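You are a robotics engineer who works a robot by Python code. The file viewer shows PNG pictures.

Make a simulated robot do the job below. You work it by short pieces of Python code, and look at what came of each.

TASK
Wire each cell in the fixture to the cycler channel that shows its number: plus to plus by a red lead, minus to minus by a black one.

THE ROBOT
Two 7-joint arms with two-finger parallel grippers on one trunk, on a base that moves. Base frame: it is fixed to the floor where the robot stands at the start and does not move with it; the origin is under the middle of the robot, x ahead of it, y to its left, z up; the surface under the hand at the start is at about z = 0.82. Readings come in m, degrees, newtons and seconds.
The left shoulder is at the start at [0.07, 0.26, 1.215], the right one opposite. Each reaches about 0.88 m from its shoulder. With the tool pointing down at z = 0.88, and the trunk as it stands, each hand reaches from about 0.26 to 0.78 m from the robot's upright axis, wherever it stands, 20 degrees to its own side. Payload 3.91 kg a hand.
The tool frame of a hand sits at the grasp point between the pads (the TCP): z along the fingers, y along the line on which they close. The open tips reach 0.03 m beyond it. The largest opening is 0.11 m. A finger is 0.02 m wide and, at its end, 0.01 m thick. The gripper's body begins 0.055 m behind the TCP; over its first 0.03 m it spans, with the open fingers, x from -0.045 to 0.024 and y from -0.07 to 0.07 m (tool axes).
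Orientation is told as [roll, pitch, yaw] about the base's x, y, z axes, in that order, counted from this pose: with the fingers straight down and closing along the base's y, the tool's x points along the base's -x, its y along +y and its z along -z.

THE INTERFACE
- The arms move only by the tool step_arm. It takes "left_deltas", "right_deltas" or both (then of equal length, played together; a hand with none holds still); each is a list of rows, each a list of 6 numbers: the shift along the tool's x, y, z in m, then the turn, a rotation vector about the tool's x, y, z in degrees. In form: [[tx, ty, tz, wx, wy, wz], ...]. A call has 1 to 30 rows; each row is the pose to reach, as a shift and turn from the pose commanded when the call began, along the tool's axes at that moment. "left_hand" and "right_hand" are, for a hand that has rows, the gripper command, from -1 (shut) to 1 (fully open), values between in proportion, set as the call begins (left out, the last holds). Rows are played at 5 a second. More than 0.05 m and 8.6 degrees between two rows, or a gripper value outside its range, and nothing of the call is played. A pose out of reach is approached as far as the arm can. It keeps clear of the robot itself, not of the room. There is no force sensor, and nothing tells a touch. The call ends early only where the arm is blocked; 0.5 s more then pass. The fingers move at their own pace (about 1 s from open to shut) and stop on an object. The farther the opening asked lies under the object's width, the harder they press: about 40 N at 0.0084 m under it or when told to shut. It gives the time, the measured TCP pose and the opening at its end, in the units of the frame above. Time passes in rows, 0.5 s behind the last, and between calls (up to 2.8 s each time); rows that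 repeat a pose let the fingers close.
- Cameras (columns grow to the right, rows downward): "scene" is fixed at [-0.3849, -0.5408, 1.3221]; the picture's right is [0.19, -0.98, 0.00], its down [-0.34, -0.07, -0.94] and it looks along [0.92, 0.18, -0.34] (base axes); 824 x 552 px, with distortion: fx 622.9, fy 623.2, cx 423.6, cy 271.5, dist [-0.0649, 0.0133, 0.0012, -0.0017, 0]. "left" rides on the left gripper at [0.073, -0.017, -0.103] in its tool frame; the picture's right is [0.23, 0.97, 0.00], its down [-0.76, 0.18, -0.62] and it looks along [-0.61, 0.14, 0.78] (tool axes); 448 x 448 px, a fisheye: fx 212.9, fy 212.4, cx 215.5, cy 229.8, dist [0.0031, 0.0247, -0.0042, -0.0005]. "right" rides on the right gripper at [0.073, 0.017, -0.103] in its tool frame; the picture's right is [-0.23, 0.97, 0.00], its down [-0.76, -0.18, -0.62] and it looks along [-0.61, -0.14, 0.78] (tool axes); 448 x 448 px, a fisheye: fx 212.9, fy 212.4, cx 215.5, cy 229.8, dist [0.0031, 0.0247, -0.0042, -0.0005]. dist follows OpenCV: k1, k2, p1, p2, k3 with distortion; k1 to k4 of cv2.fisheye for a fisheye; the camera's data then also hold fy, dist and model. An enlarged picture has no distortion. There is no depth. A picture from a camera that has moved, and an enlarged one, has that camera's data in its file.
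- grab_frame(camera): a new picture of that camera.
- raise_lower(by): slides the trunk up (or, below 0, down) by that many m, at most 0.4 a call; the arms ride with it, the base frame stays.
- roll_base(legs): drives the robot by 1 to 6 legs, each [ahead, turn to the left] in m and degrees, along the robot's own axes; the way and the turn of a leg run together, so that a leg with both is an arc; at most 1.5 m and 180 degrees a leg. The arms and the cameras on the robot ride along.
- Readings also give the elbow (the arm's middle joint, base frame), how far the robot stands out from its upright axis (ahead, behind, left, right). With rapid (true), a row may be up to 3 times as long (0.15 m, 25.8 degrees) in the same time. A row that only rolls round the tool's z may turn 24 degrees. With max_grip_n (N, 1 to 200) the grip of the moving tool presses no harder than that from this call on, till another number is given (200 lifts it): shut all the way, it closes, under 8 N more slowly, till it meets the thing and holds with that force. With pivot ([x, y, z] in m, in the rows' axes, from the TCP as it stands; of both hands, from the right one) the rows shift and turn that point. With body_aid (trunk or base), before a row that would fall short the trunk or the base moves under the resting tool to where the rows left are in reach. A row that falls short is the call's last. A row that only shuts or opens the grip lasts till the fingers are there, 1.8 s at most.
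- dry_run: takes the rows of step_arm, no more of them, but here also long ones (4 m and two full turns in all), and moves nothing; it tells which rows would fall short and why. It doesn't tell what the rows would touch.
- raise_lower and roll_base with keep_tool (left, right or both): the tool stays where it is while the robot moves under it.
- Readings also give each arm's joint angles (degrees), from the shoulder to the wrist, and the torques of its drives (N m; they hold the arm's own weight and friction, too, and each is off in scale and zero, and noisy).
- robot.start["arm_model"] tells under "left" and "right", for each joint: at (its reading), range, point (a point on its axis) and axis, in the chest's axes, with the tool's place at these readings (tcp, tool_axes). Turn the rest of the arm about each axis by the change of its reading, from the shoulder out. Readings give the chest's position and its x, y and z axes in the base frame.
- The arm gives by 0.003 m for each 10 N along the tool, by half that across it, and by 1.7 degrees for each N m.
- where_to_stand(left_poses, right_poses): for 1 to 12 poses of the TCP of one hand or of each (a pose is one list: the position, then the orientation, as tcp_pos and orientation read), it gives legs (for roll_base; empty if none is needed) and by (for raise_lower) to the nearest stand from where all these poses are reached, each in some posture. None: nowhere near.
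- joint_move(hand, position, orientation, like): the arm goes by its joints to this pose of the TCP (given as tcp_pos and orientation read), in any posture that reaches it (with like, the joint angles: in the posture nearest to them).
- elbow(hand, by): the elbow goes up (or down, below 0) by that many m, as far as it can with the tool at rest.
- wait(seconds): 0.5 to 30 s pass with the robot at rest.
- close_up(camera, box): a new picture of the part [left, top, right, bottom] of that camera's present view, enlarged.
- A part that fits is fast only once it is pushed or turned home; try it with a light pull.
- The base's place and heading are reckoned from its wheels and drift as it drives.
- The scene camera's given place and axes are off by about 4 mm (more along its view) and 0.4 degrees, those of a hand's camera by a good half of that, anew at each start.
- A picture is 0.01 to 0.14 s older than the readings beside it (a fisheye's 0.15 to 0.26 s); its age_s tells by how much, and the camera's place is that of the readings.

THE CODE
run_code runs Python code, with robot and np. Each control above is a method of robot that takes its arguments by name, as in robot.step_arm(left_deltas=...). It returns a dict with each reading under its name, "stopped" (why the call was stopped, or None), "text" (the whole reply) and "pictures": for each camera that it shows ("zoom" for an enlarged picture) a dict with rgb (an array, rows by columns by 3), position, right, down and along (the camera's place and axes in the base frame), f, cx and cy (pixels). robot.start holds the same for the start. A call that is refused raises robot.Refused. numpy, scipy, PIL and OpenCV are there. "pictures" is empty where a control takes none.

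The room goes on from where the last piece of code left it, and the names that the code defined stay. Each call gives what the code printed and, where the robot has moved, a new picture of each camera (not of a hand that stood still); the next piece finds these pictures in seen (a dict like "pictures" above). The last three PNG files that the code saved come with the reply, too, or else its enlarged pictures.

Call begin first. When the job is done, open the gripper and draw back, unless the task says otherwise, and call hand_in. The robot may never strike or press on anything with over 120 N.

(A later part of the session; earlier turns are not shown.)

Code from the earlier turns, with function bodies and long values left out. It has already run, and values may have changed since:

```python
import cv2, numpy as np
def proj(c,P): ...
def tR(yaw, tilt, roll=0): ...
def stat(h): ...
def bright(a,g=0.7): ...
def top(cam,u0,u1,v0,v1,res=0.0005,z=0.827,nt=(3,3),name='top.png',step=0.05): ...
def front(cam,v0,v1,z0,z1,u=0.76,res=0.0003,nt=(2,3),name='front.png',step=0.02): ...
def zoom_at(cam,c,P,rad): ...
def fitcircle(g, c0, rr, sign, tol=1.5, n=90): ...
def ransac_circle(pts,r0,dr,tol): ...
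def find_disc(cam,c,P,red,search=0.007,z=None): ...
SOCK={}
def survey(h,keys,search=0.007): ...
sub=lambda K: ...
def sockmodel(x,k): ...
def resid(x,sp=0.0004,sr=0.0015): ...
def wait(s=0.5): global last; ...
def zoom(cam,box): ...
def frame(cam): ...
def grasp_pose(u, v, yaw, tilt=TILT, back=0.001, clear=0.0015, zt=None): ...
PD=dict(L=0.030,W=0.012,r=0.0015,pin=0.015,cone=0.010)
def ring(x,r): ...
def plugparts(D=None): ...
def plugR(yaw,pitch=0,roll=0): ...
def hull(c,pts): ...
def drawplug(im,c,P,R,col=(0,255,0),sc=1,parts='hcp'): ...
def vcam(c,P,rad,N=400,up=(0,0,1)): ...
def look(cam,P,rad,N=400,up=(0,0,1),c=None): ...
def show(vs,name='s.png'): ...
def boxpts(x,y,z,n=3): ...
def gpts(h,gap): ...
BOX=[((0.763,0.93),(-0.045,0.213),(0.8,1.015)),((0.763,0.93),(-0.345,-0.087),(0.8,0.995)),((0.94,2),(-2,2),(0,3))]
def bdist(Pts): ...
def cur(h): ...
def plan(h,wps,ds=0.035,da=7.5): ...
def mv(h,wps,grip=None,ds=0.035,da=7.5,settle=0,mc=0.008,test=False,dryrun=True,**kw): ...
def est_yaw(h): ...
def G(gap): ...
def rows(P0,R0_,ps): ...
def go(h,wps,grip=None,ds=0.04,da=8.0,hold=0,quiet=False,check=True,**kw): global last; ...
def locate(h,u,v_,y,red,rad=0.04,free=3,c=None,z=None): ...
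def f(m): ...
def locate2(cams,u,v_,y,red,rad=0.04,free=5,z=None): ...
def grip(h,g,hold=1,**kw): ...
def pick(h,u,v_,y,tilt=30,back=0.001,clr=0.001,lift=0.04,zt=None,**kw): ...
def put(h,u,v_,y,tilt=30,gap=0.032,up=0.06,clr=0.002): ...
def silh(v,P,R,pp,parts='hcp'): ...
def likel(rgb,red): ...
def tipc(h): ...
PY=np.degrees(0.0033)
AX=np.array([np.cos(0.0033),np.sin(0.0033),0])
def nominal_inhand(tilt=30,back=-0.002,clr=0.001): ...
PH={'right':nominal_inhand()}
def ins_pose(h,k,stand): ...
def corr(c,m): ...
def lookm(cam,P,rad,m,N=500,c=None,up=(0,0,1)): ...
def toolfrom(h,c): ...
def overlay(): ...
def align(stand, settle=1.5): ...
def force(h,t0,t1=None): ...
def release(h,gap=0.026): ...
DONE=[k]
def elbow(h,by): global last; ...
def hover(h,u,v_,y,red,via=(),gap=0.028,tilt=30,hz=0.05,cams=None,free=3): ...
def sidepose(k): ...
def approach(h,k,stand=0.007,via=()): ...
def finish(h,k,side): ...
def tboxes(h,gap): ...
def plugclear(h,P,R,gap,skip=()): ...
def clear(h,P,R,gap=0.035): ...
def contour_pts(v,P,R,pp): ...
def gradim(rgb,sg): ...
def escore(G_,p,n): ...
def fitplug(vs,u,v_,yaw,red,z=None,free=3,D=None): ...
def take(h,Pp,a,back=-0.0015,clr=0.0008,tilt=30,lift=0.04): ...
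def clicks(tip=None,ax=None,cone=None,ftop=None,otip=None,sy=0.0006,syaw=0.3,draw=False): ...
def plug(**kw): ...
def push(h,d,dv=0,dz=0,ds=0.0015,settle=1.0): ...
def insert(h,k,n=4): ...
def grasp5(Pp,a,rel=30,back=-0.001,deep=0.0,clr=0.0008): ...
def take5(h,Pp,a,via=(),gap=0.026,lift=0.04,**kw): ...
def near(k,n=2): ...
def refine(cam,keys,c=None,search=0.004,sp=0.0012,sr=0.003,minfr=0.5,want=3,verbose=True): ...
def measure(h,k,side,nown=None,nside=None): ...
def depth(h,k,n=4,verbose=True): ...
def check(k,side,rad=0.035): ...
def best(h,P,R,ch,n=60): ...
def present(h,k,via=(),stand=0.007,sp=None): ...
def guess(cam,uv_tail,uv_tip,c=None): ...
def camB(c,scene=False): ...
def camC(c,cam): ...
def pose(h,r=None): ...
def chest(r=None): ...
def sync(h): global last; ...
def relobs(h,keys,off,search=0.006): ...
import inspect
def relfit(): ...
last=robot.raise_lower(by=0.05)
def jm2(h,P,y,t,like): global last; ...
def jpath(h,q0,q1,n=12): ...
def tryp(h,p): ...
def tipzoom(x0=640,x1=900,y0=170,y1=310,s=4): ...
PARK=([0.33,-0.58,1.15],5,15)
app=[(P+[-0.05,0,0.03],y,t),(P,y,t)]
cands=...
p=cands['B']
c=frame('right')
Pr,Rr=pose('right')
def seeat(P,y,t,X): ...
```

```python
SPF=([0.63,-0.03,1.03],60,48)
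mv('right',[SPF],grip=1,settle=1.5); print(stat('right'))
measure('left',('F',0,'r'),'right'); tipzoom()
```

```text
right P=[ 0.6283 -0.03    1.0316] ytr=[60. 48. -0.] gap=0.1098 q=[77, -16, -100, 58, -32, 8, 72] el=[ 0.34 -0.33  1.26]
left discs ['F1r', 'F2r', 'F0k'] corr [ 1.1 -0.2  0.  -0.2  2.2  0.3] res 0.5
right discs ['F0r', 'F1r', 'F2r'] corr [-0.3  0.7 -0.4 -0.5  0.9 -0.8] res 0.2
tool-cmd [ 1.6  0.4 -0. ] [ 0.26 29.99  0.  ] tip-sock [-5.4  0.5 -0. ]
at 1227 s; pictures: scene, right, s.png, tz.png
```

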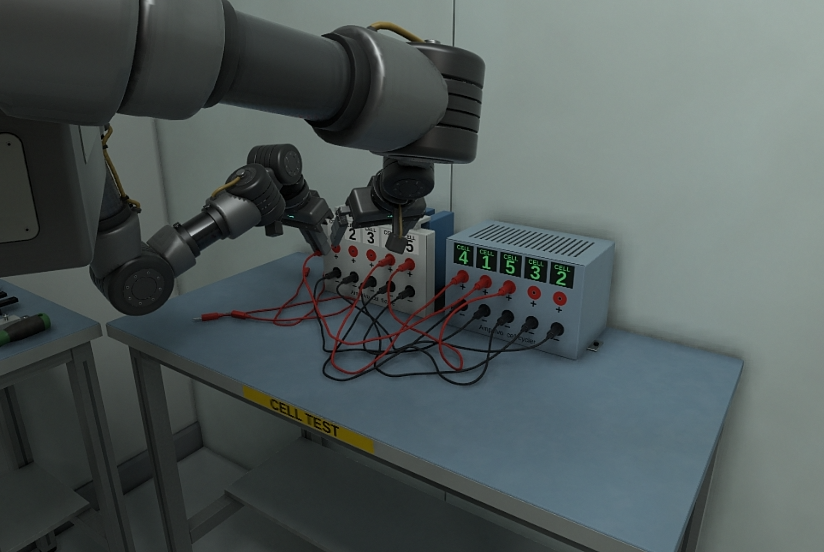

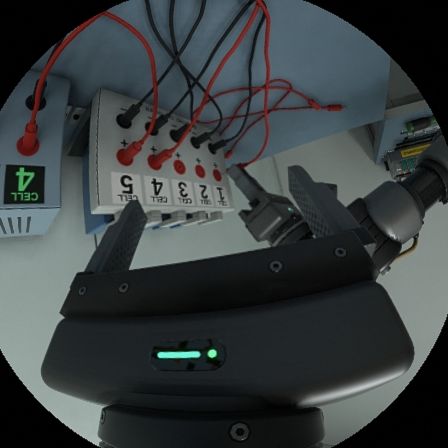

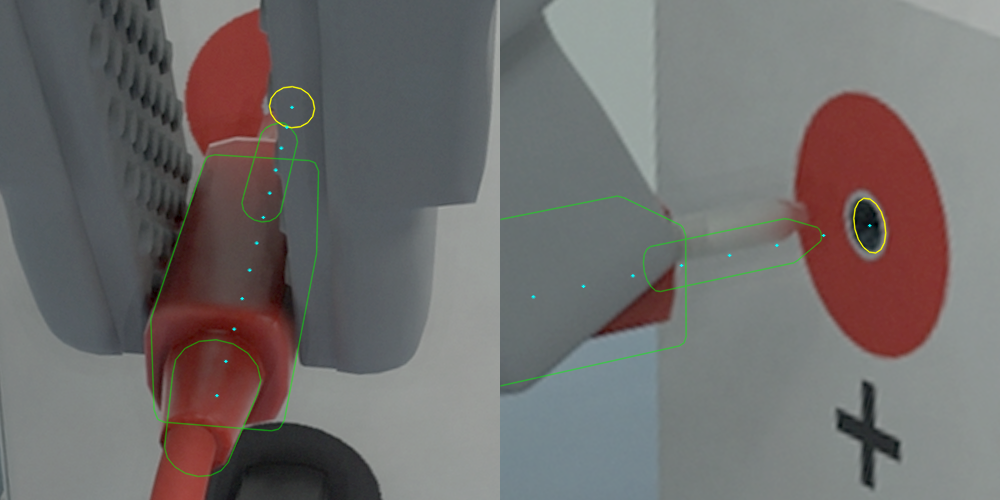

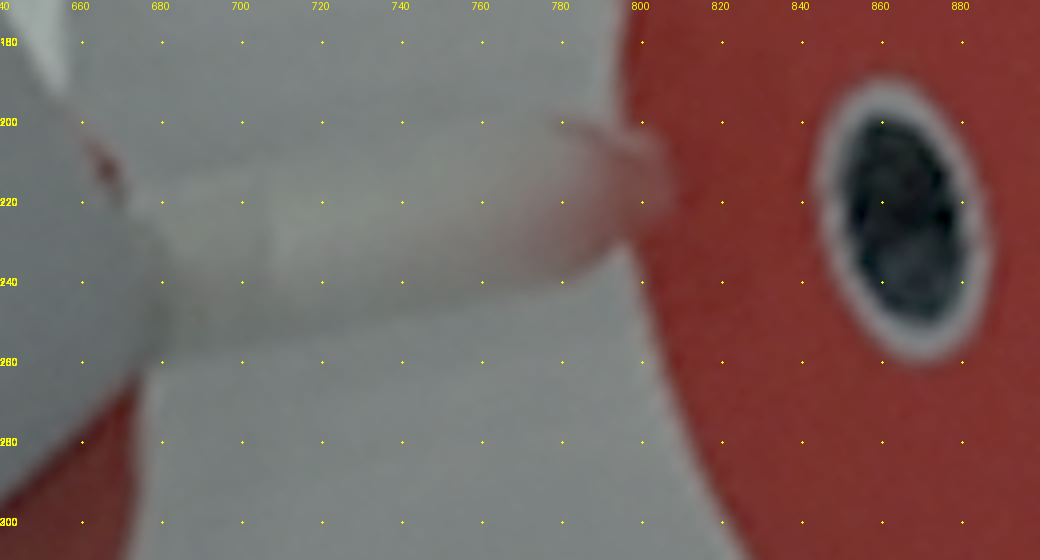

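```python
plug(tip=(807,215),ax=(690,236),cone=(192,442),ftop=140)
```

```text
dx [ 0.03  0.12 -2.13  0.54 -0.05] res [-0.4 -0.6 -1.1  0.1 -0.2 -0.7  0.2  0.  -0.4  0.1 -0.2] p [ 1.1  0.7 27.7]
tip-sock [-6.47  0.55  2.12] yaw,pitch [0.2 0.5]
tip mm [[-2.0, 0.5, -0.3], [4.4, 0.4, -0.1], [10.9, 0.3, -0.1], [16.4, 0.4, -0.0]] lag [4.6]
seated 16.4, after light pull 16.6 (pull 1.4 mm)
at 1242 s; pictures: scene, left, s.png
```

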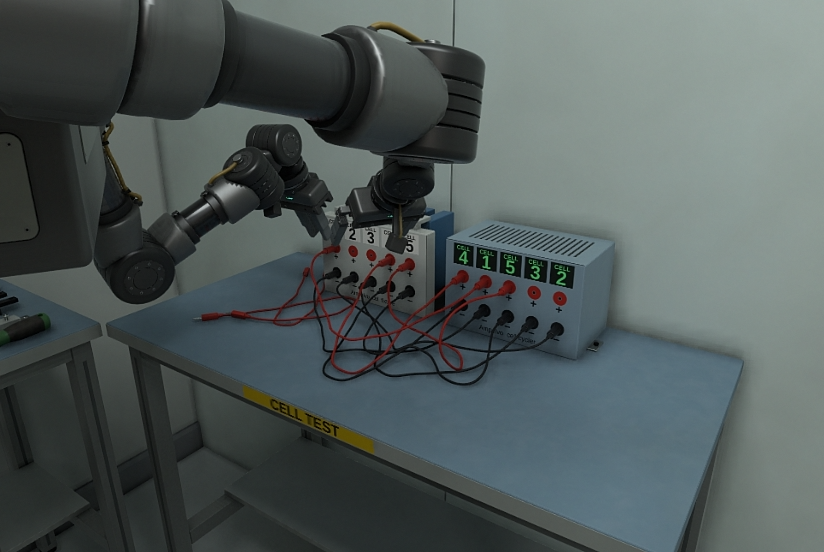

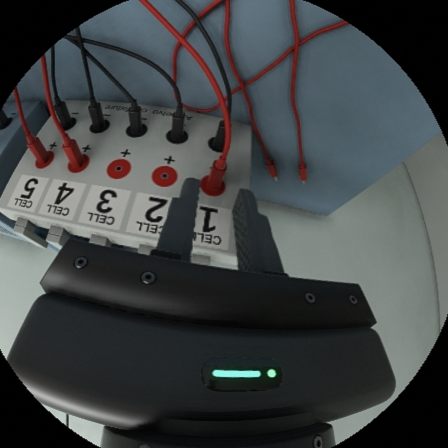

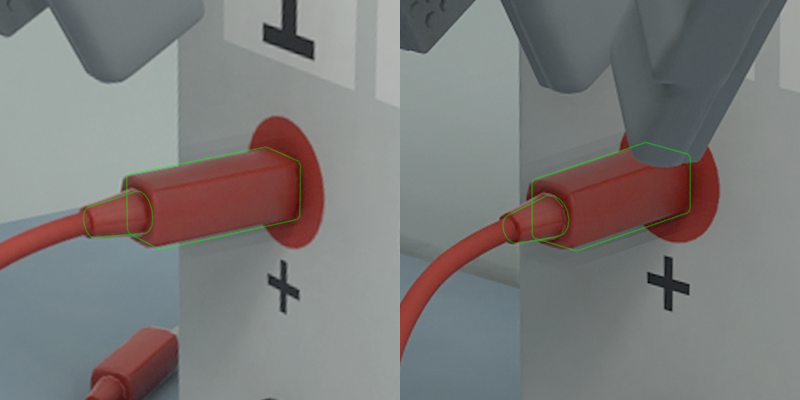

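```python
def check2(k,side,rad=0.026,N=520):
    c=frame(side); sg=np.sign(c['position'][1]-SOCK[k][1])
    m=refine(side,[kk for kk in near(k)][:6],c,verbose=True,want=3)
    v=lookm(side,SOCK[k]-AX*0.018,rad,m,c=c,N=N); im=bright(v['rgb'],0.6); raw=im.copy()
    drawplug(im,v,SOCK[k]-AX*PD['L']/2,plugR(PY),parts='hc'); return (0.4*im+0.6*raw).astype(np.uint8)
mv('left',[([0.66,0.20,1.02],0,38)],settle=1.2)
show([check2(('F',0,'r'),'right'),check2(('F',3,'r'),'right')])
```

```text
right discs ['F1r', 'F2r', 'F0k'] corr [-0.2  0.8 -0.3 -0.6  1.1 -0.3] res 0.2
right discs ['F2r', 'F4r', 'F1r'] corr [-0.1  0.9 -0.4 -0.3  1.1 -1.2] res 0.1
at 1244 s; pictures: scene, left, s.png
```

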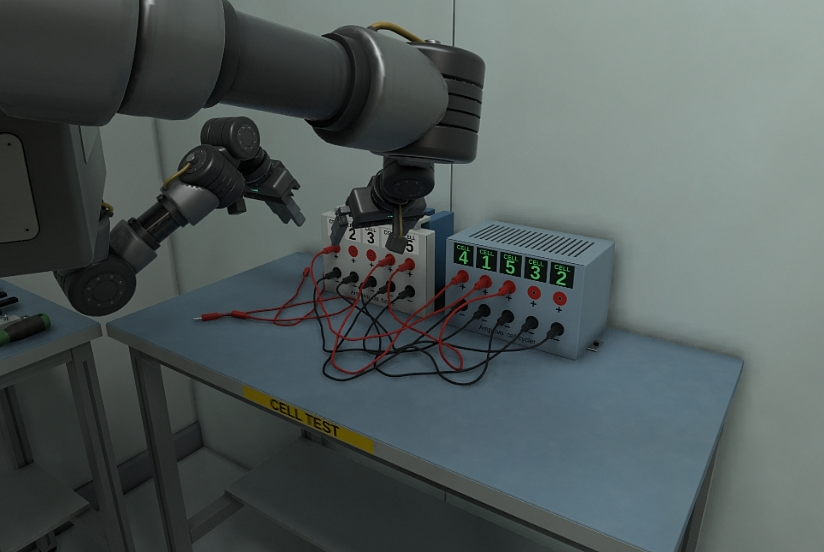

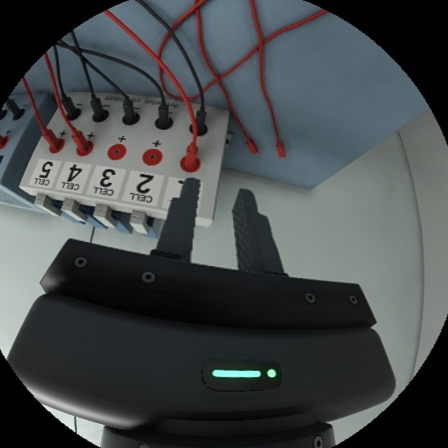

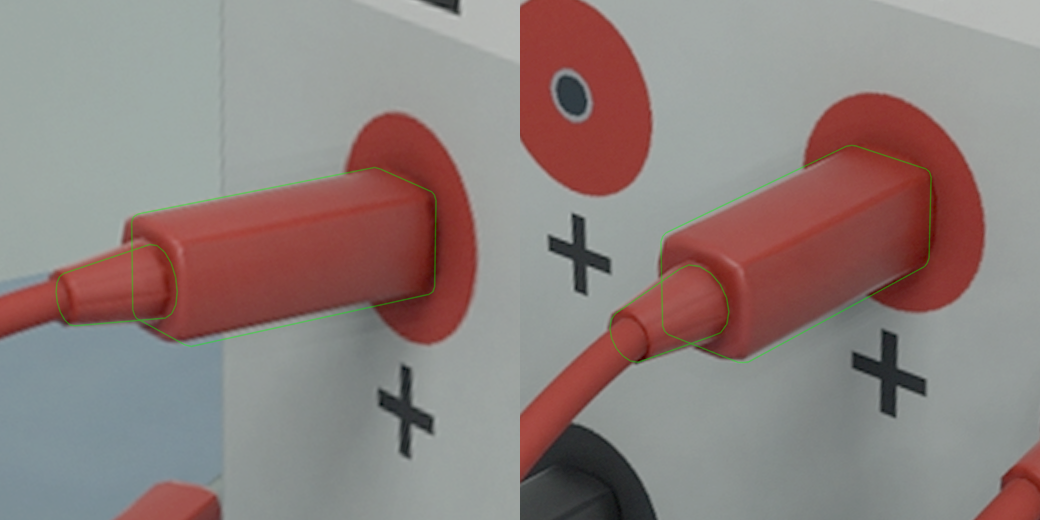

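```python
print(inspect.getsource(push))
k=('F',0,'r'); P,y,t=ins_pose('left',k,-0.0165)
P=P-[0.0008,0,0]
mv('left',[(P+[-0.03,0,0.045],y,t)],grip=G(0.026)); mv('left',[(P+[-0.004,0,0.006],y,t),(P,y,t)],ds=0.008,dryrun=False,mc=0.004,settle=1.2)
for i in range(2):
    e,o=depth('left',k)
    if np.hypot(e[1],e[2])>0.0005 or abs(e[0]-0.0165)>0.0007: push('left',0.7*(0.0165-e[0]),-0.7*e[1],-0.7*e[2])
    else: break
e,o0=depth('left',k)
```

```text
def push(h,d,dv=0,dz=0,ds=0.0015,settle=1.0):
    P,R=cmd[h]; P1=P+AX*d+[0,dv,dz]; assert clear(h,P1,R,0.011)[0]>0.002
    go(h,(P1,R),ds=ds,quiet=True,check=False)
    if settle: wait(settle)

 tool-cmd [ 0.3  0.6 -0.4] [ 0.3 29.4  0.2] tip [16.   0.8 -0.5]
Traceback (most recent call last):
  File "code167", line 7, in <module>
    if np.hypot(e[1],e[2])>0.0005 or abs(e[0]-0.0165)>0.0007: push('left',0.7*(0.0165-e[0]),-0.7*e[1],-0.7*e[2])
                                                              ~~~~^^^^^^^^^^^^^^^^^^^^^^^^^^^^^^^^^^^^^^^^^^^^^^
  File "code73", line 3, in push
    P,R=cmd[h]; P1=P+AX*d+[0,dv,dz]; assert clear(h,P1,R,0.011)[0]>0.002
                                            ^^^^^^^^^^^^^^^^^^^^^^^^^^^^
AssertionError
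at 1248 s; pictures: scene, left, 2638_zoom.png, 2639_zoom.png, 2640_zoom.png
```

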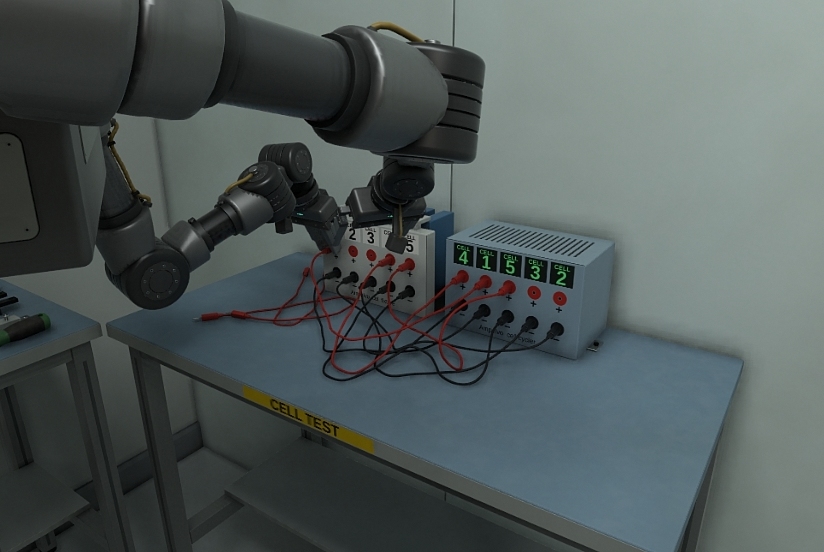

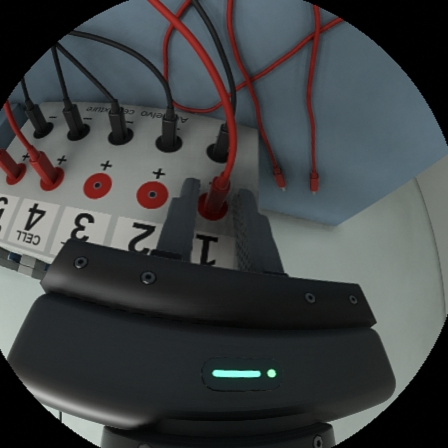

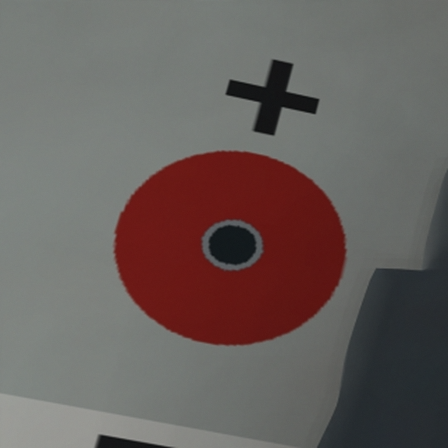

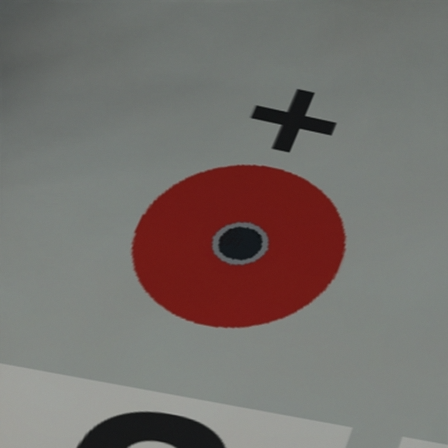

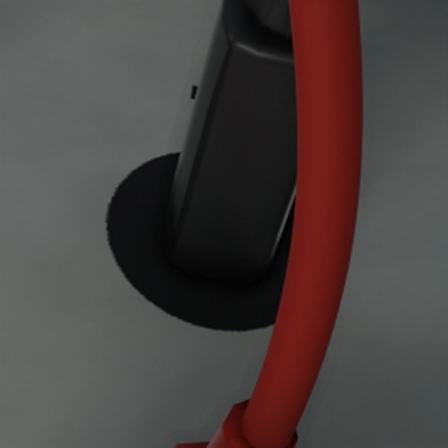

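```python
DONE.remove(k)
push('left',0.0,-0.0006,0.0004); e,o0=depth('left',k)
grip('left',-1,hold=2); wait(1.0); print(last['left_finger_gap']); e0,o0=depth('left',k)
for d in (0.003,0.002,0.002):
    push('left',d); e,o=depth('left',k,verbose=False); print('depth %.2f lag %.1f'%(e[0]*1000,(o0[0]-o[0])*1000))
push('left',-0.007-0.0008,ds=0.002); e,o=depth('left',k,verbose=False); print('depth %.2f lag %.1f'%(e[0]*1000,(o0[0]-o[0])*1000))
```

```text
tool-cmd [ 0.5  1.4 -0.1] [ 0.4 29.4  0.1] tip [16.1  1.   0.3]
0.0108
 tool-cmd [ 0.1  0.8 -0.5] [ 0.3 29.3  0.1] tip [15.8  0.3 -0.2]
depth 15.78 lag 2.8
depth 16.66 lag 3.9
depth 16.77 lag 5.6
depth 16.73 lag -1.7
at 1259 s; pictures: scene, left, 2675_zoom.png, 2676_zoom.png, 2677_zoom.png
```

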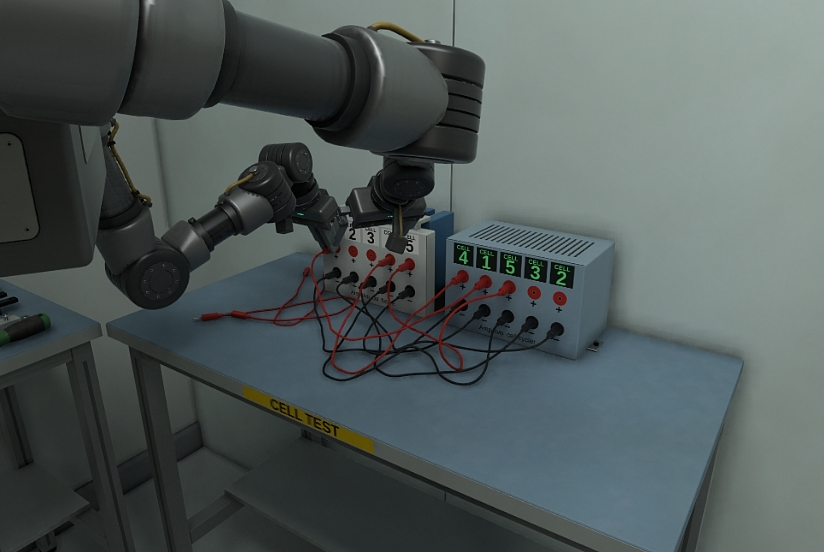

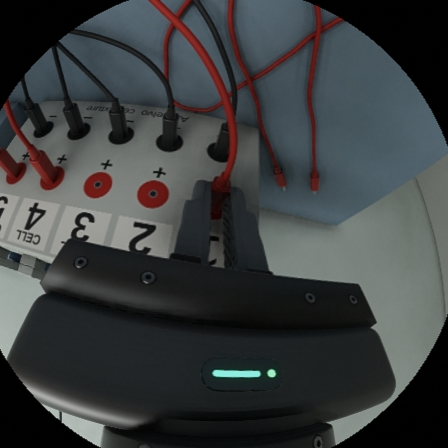

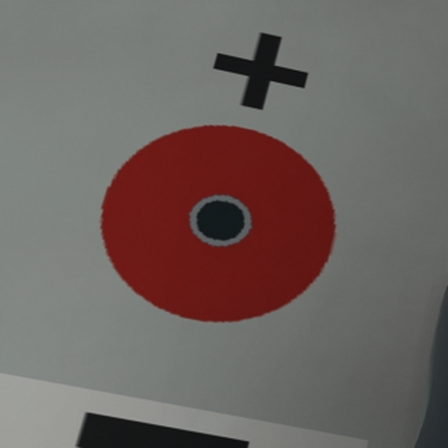

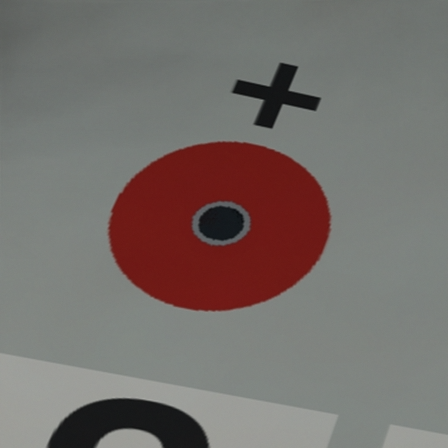

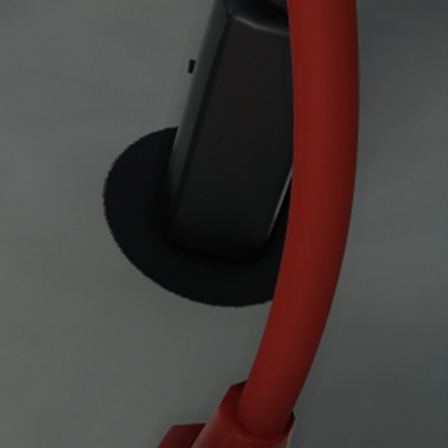

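```python
push('left',0.002,settle=0); release('left'); DONE.append(k)
src=inspect.getsource(insert).replace("if e[0]>0.016 and lag>0.0035: break","if e[0]>0.016 and lag>0.005 and i>0 and e[0]-log[-2][0]<0.0003: break")
exec(src)
mv('left',[([0.66,0.20,1.02],0,38)],settle=1.2)
show([check2(('F',0,'r'),'right'),check2(('F',4,'r'),'right')])
```

```text
right discs ['F1r', 'F2r', 'F0k'] corr [-0.3  0.8 -0.3 -0.5  1.2 -0.2] res 0.2
right discs ['F3r', 'F2r', 'F1r'] corr [-0.2  0.9 -0.3 -0.4  1.1 -1.1] res 0.2
at 1266 s; pictures: scene, left, s.png
```

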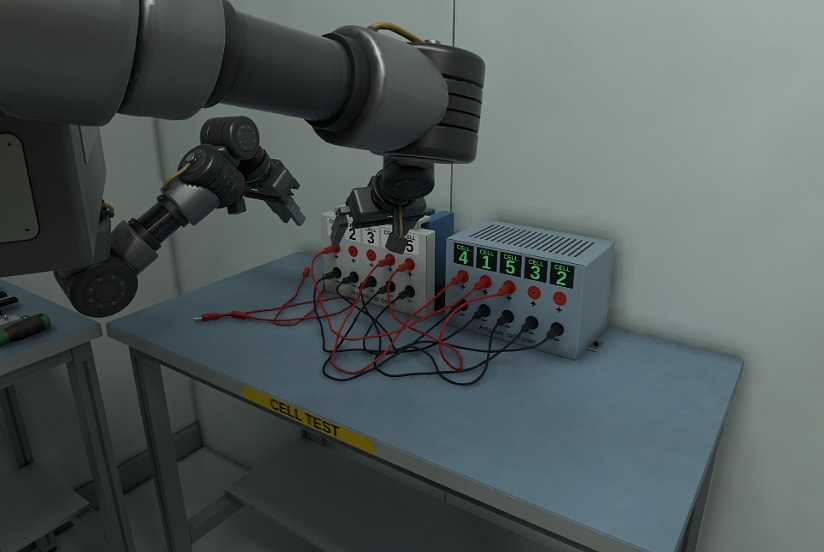

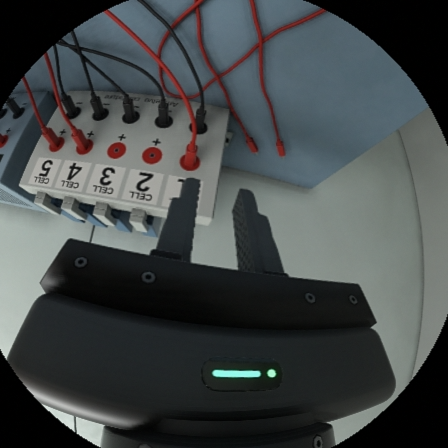

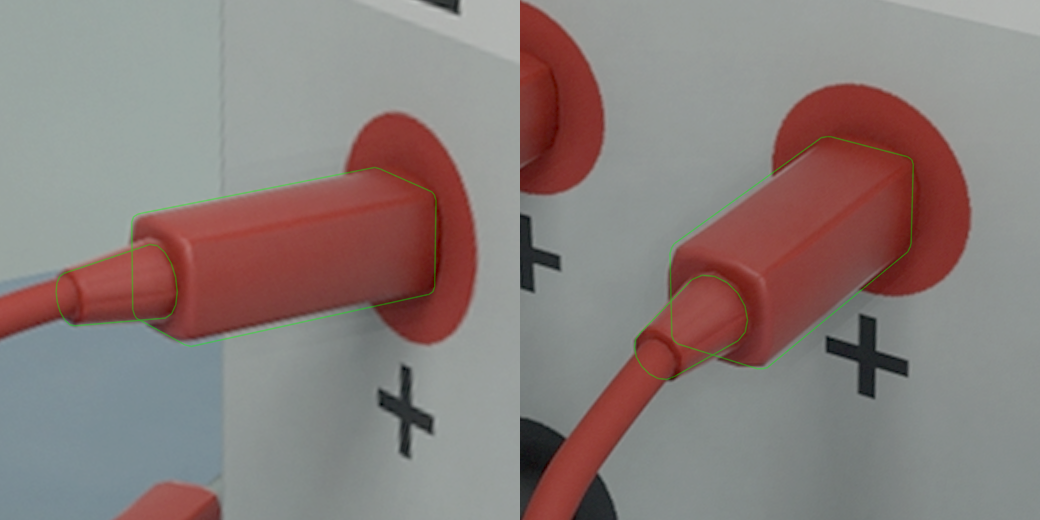

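```python
mv('right',[([0.52,-0.36,1.10],40,20),PARK])
mv('left',[([0.62,0.24,0.99],5,30)],settle=1.5); print(stat('left'))
top('left',0.44,0.88,0.05,0.45,res=0.0005);
```

```text
left P=[0.6195 0.2395 0.9896] ytr=[ 5.1 30.1  0.2] gap=0.0258 q=[-11, 23, 13, 132, 45, -102, -9] el=[0.29 0.33 1.01]
at 1273 s; pictures: scene, right, left, top.png
```

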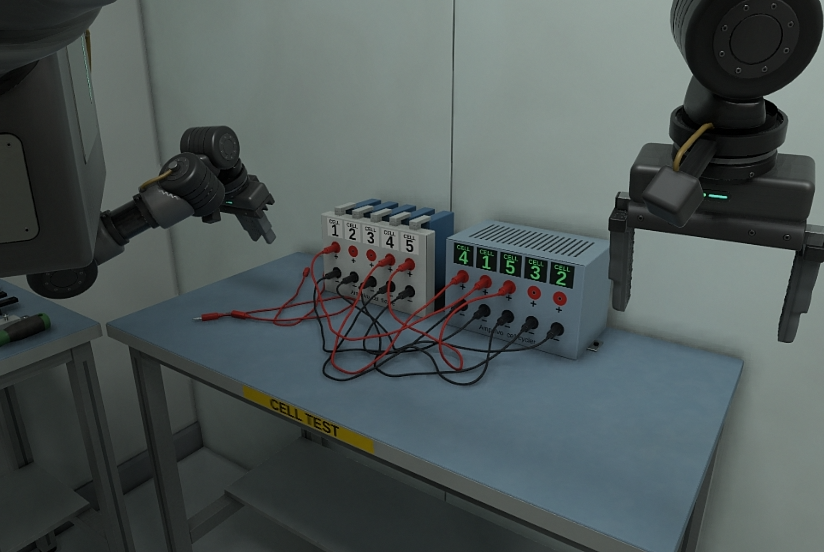

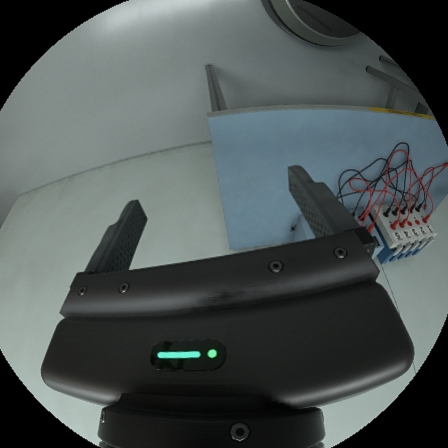

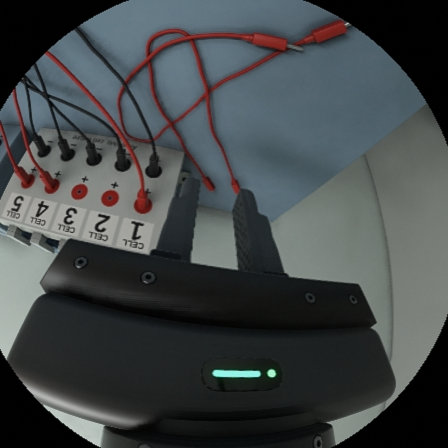

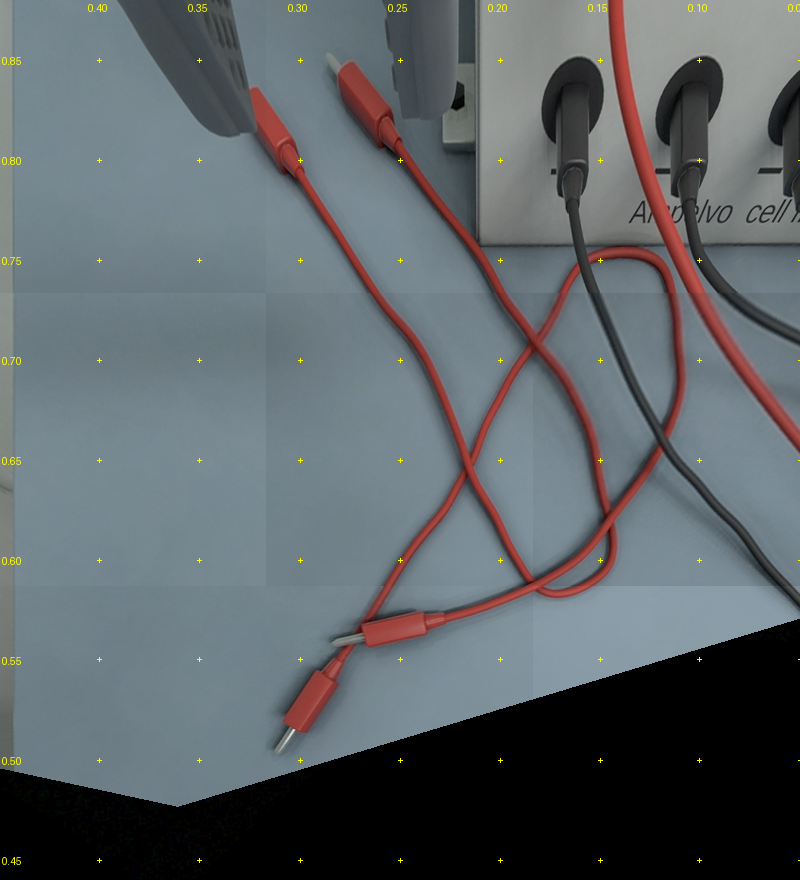

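```python
for y in (32,24,16):
    print(y,[(t,round(clear('left',*grasp_pose(0.817,0.317,y,t),0.028)[0],3)) for t in (-10,0,10,20,25,30,35,40,45,50)])
```

```text
32 [(-10, np.float64(0.024)), (0, np.float64(0.021)), (10, np.float64(0.01)), (20, np.float64(-0.002)), (25, np.float64(-0.008)), (30, np.float64(-0.009)), (35, np.float64(-0.008)), (40, np.float64(-0.006)), (45, np.float64(-0.007)), (50, np.float64(-0.009))]
24 [(-10, np.float64(0.028)), (0, np.float64(0.024)), (10, np.float64(0.013)), (20, np.float64(0.004)), (25, np.float64(0.002)), (30, np.float64(0.002)), (35, np.float64(0.004)), (40, np.float64(0.001)), (45, np.float64(0.002)), (50, np.float64(0.003))]
16 [(-10, np.float64(0.03)), (0, np.float64(0.025)), (10, np.float64(0.018)), (20, np.float64(0.013)), (25, np.float64(0.013)), (30, np.float64(0.015)), (35, np.float64(0.013)), (40, np.float64(0.013)), (45, np.float64(0.013)), (50, np.float64(0.01))]
at 1273 s; pictures: none, as the robot has not moved
```

```python
P,R=grasp_pose(0.817,0.317,17,30)
mv('left',[([0.70,0.32,0.97],15,30),(P+[0,0,0.05],17,30)],grip=G(0.03),settle=1.2); print(stat('left'))
Pp,a,im=locate2(['left'],0.817,0.317,32,True,free=3); show([im])
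```

```text
left P=[0.8015 0.311  0.9035] ytr=[17.  30.2  0.1] gap=0.0298 q=[24, 10, 44, 82, 39, -72, -38] el=[0.44 0.17 1.02]
plug [0.814  0.3165 0.8269] [35.2  0.   0. ] 1.25
at 1276 s; pictures: scene, left, s.png
```

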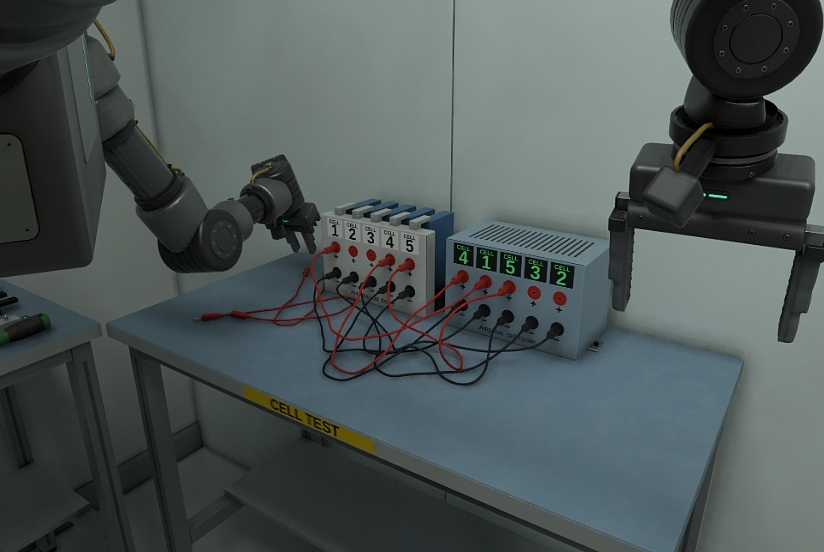

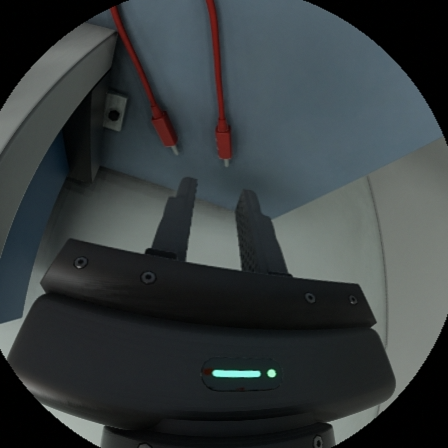

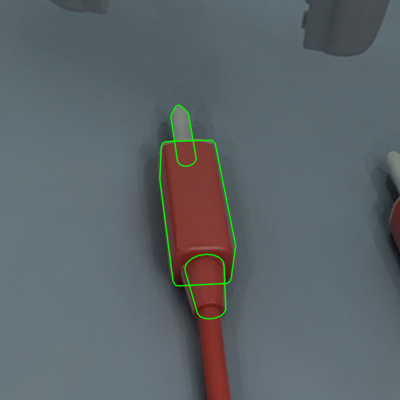

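```python
print(clear('left',*grasp_pose(Pp[0],Pp[1],18,30),0.03))
take('left',Pp,[18,0,0],back=-0.001,clr=0.001,lift=0.03)
p,Rp=PH['left']; Pt,Rt=pose('left'); v=look('left',Pt+Rt@p,0.0235,N=500); show([drawplug(bright(v['rgb']),v,Pt+Rt@p,Rt@Rp)])
```

```text
(np.float64(0.012704476058876396), np.float64(0.05569677890111016), np.float64(0.0014999999999999458))
at [ 0.0019  0.0011 -0.0003]
gap 0.0106
left P=[0.8017 0.3107 0.8829] ytr=[18.  29.9  0. ] gap=0.0106 q=[26, 8, 47, 79, 36, -68, -38] el=[0.44 0.15 1.02]
at 1282 s; pictures: scene, left, s.png
```

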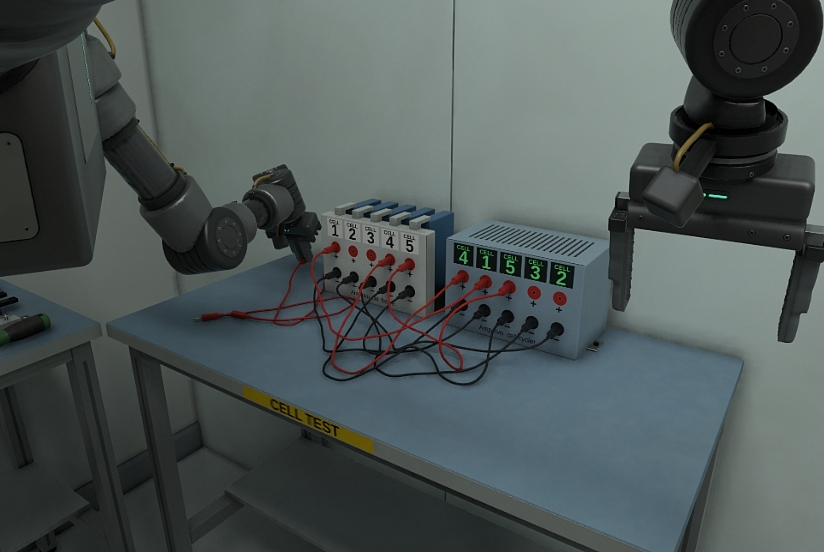

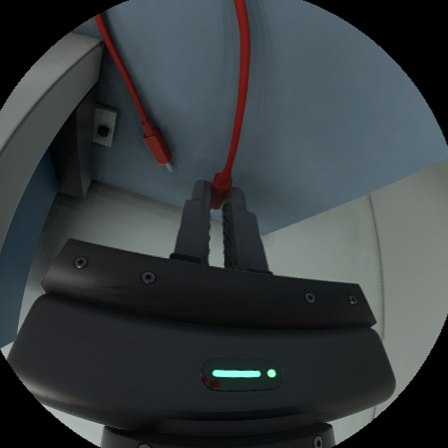

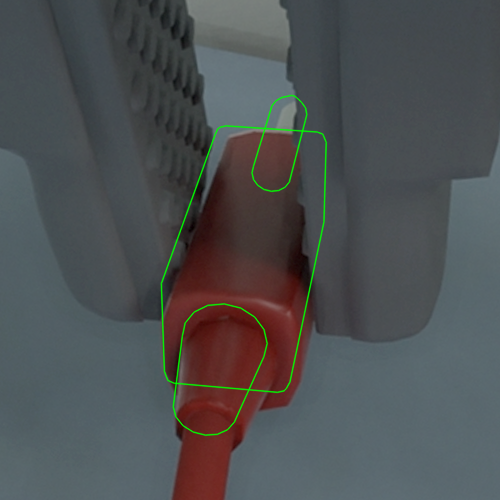

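```python
print(BOX)
tail=[([0.715,0.06,1.58],-28,100),([0.67,-0.08,1.57],-40,98),([0.50,-0.38,1.52],-62,90)]
cands={
'A':[([0.79,0.35,1.03],15,50),([0.78,0.33,1.22],10,78),([0.78,0.31,1.42],8,92),([0.78,0.29,1.60],5,105)],
'B':[([0.79,0.35,1.03],15,50),([0.78,0.33,1.22],0,78),([0.78,0.31,1.42],-5,92),([0.77,0.27,1.60],-8,105)],
}
for n,p in cands.items(): print(n); tryp('left',p); tryp('left',p+tail)
```

```text
[((0.763, 0.93), (-0.045, 0.213), (0.8, 1.015)), ((0.763, 0.93), (-0.345, -0.087), (0.8, 0.995)), ((0.94, 2), (-2, 2), (0, 3))]
A
ok [0.0197 0.0726 0.0609]
ok [0.0197 0.0726 0.0609]
B
ok [0.0197 0.0726 0.0609]
ok [0.0197 0.0726 0.0609]
at 1282 s; pictures: scene
```

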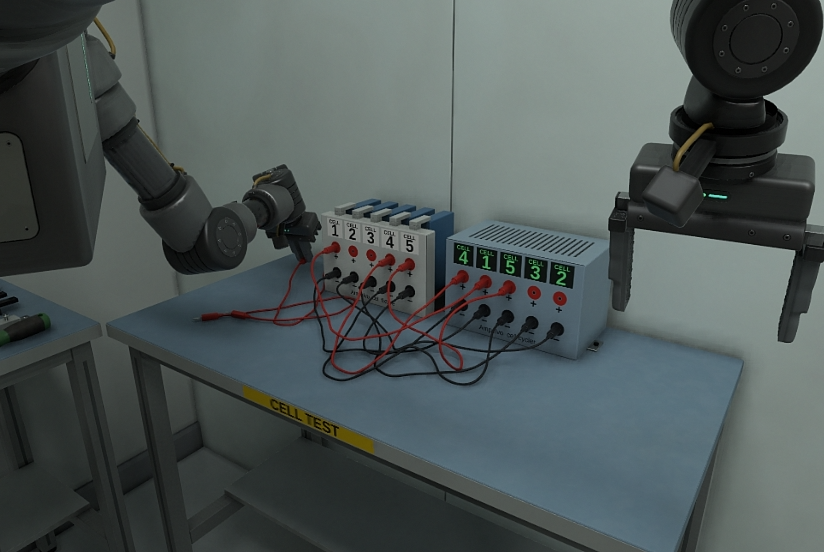

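```python
p=cands['B']
mv('left',p[:2],ds=0.014,da=4,settle=1.0); print(stat('left'))
show([bright(look('scene',[0.68,0.24,0.9],0.2,N=600)['rgb']),bright(look('right',[0.68,0.24,0.9],0.2,N=600)['rgb'])])
```

```text
left P=[0.7806 0.3299 1.2199] ytr=[ 0.1 78.1 -0.2] gap=0.0106 q=[89, 3, 110, 123, -16, -92, -91] el=[0.59 0.03 1.33]
at 1289 s; pictures: scene, left, s.png
```

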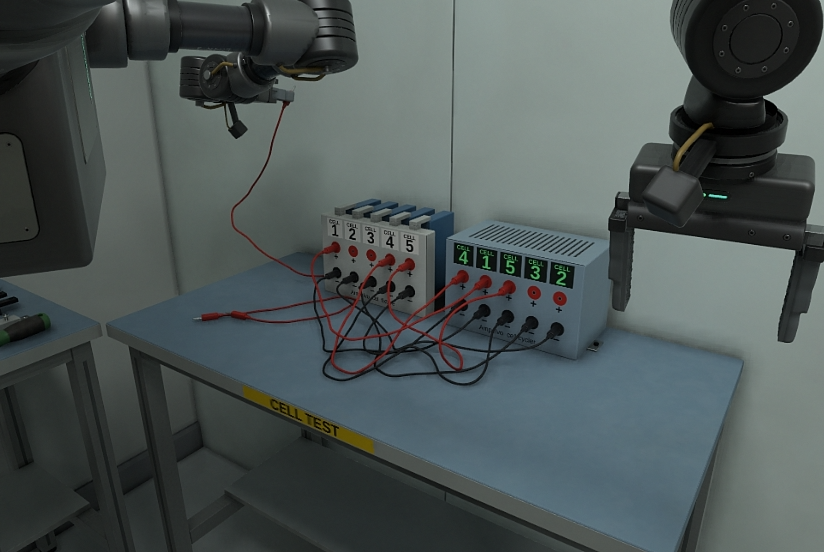

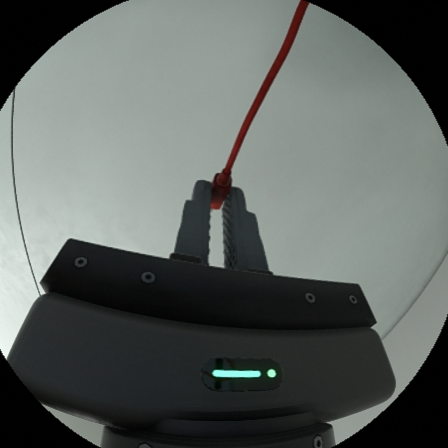

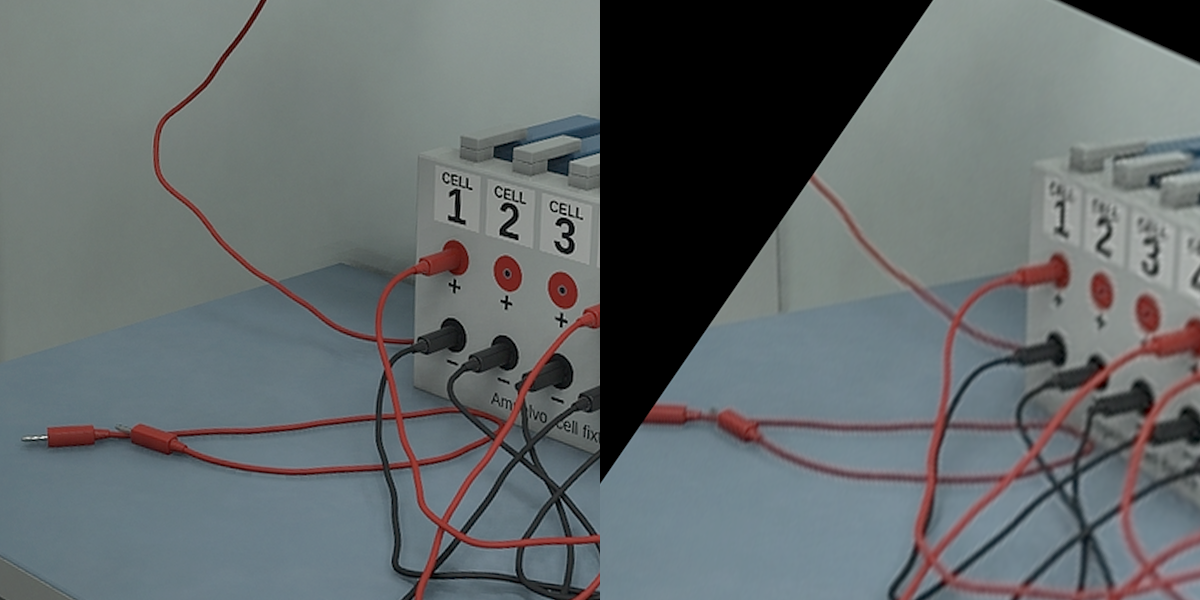

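```python
if tryp('left',p[2:]+tail):
    mv('left',p[2:],ds=0.012,da=4,settle=1.5); print(stat('left'))
    tryp('left',tail)
```

```text
ok [0.1942 0.1285 0.4171]
left P=[0.77   0.2691 1.6012] ytr=[ -8. 105.   0.] gap=0.0106 q=[98, 2, 64, 118, -25, -95, -44] el=[0.58 0.02 1.42]
ok [0.2112 0.144  0.6877]
at 1298 s; pictures: scene, left
```

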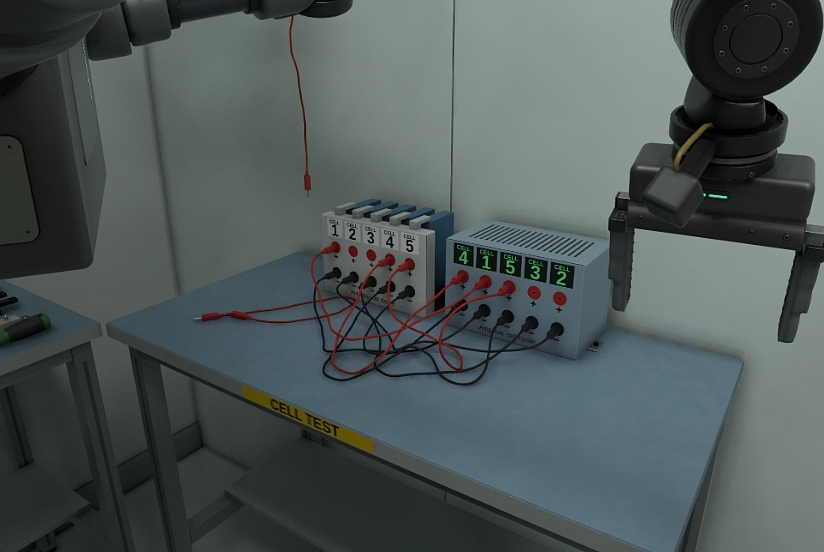

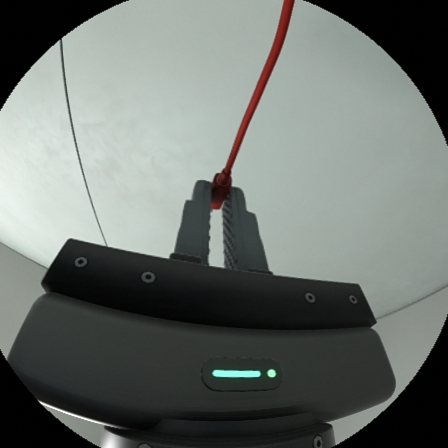

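```python
tl=[([0.735,0.22,1.64],-12,108),([0.70,0.06,1.63],-28,104),([0.66,-0.08,1.59],-40,98),([0.50,-0.38,1.52],-62,90)]
if tryp('left',tl): mv('left',tl,ds=0.014,da=4,settle=3.0); print(stat('left'))
k=('C',3,'r'); P,y,t=ins_pose('left',k,0.007); app=[(P+[-0.05,0,0.03],y,t),(P,y,t)]
lay=[([0.50,-0.38,1.42],-62,85),([0.53,-0.25,1.35],-54,80),([0.60,-0.10,1.20],-35,62),([0.63,-0.08,1.06],-18,44)]
tryp('left',lay+app)
```

```text
DRY 23 left hand would fall short: row 9, 10, 11, 12, 13, 14, 15, 16, 17, 18, 19, 20, 21, 22, 23 (row 9: the arm would meet the robot's body; short by 0.013 m and 1.0 degrees; another posture of the arm reaches the last pose; with body_aid the robot looks for a place from which the rows are in reach)
DRY 23 left hand would fall short: row 4, 5, 6, 7, 8, 9, 10, 11, 12, 13, 14, 15, 16, 17, 18, 19, 20, 21, 22, 23 (row 4: the arm would meet the robot's body; short by 0.033 m and 3.0 degrees; another posture of the arm reaches the last pose; with body_aid the robot looks for a place from which the rows are in reach)
at 1298 s; pictures: scene
```

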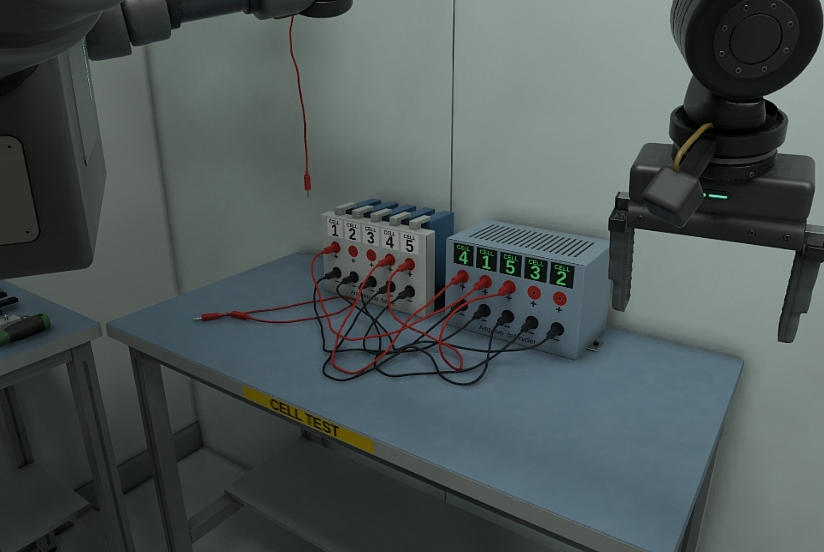

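```python
tl=[([0.76,0.22,1.66],-12,110),([0.735,0.06,1.66],-28,108),([0.69,-0.09,1.63],-40,102),([0.50,-0.38,1.52],-62,90)]
if tryp('left',tl):
    mv('left',tl,ds=0.014,da=4,settle=3.0); print(stat('left'))
    tryp('left',lay+app)
```

```text
ok [0.2072 0.1397 0.6877]
left P=[ 0.5009 -0.3799  1.5186] ytr=[-62.   90.1  -0.3] gap=0.0106 q=[64, -23, -25, 107, 7, -83, 7] el=[ 0.44 -0.12  1.22]
ok [0.0258 0.0287 0.1003]
at 1314 s; pictures: scene, left
```

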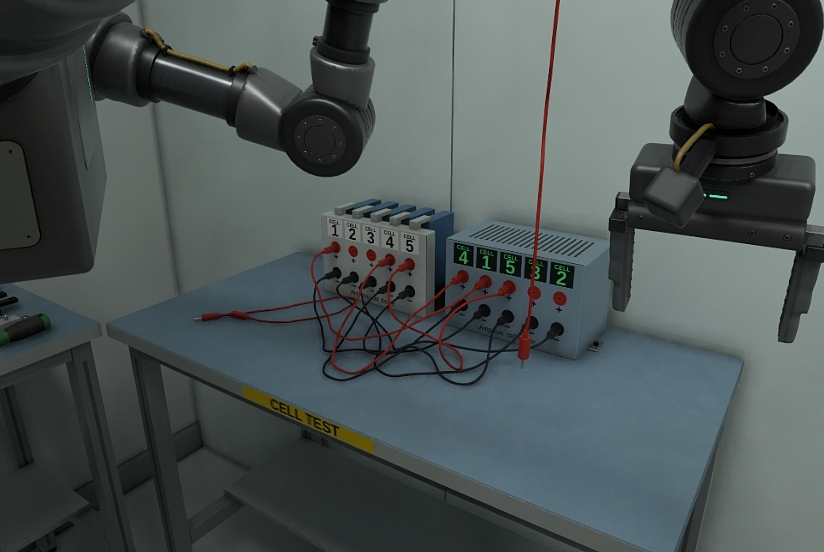

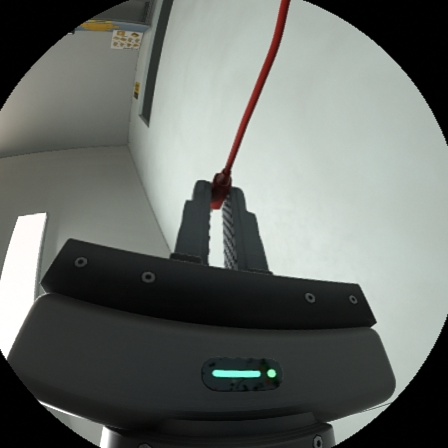

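```python
wait(3)
mv('left',lay[:1],ds=0.012,settle=0.5)
if tryp('left',lay[1:]+app): mv('left',lay[1:],ds=0.018,da=5,settle=1.0)
print(stat('left')); tryp('left',app)
top('right',0.42,0.78,-0.55,0.05,res=0.0007);
```

```text
ok [0.0258 0.0287 0.1003]
left P=[ 0.63   -0.0807  1.0587] ytr=[-17.8  44.2   0.1] gap=0.0106 q=[21, 22, -28, 126, -5, -101, 49] el=[0.45 0.21 1.02]
ok [0.0258 0.0287 0.1003]
at 1330 s; pictures: scene, left, top.png
```

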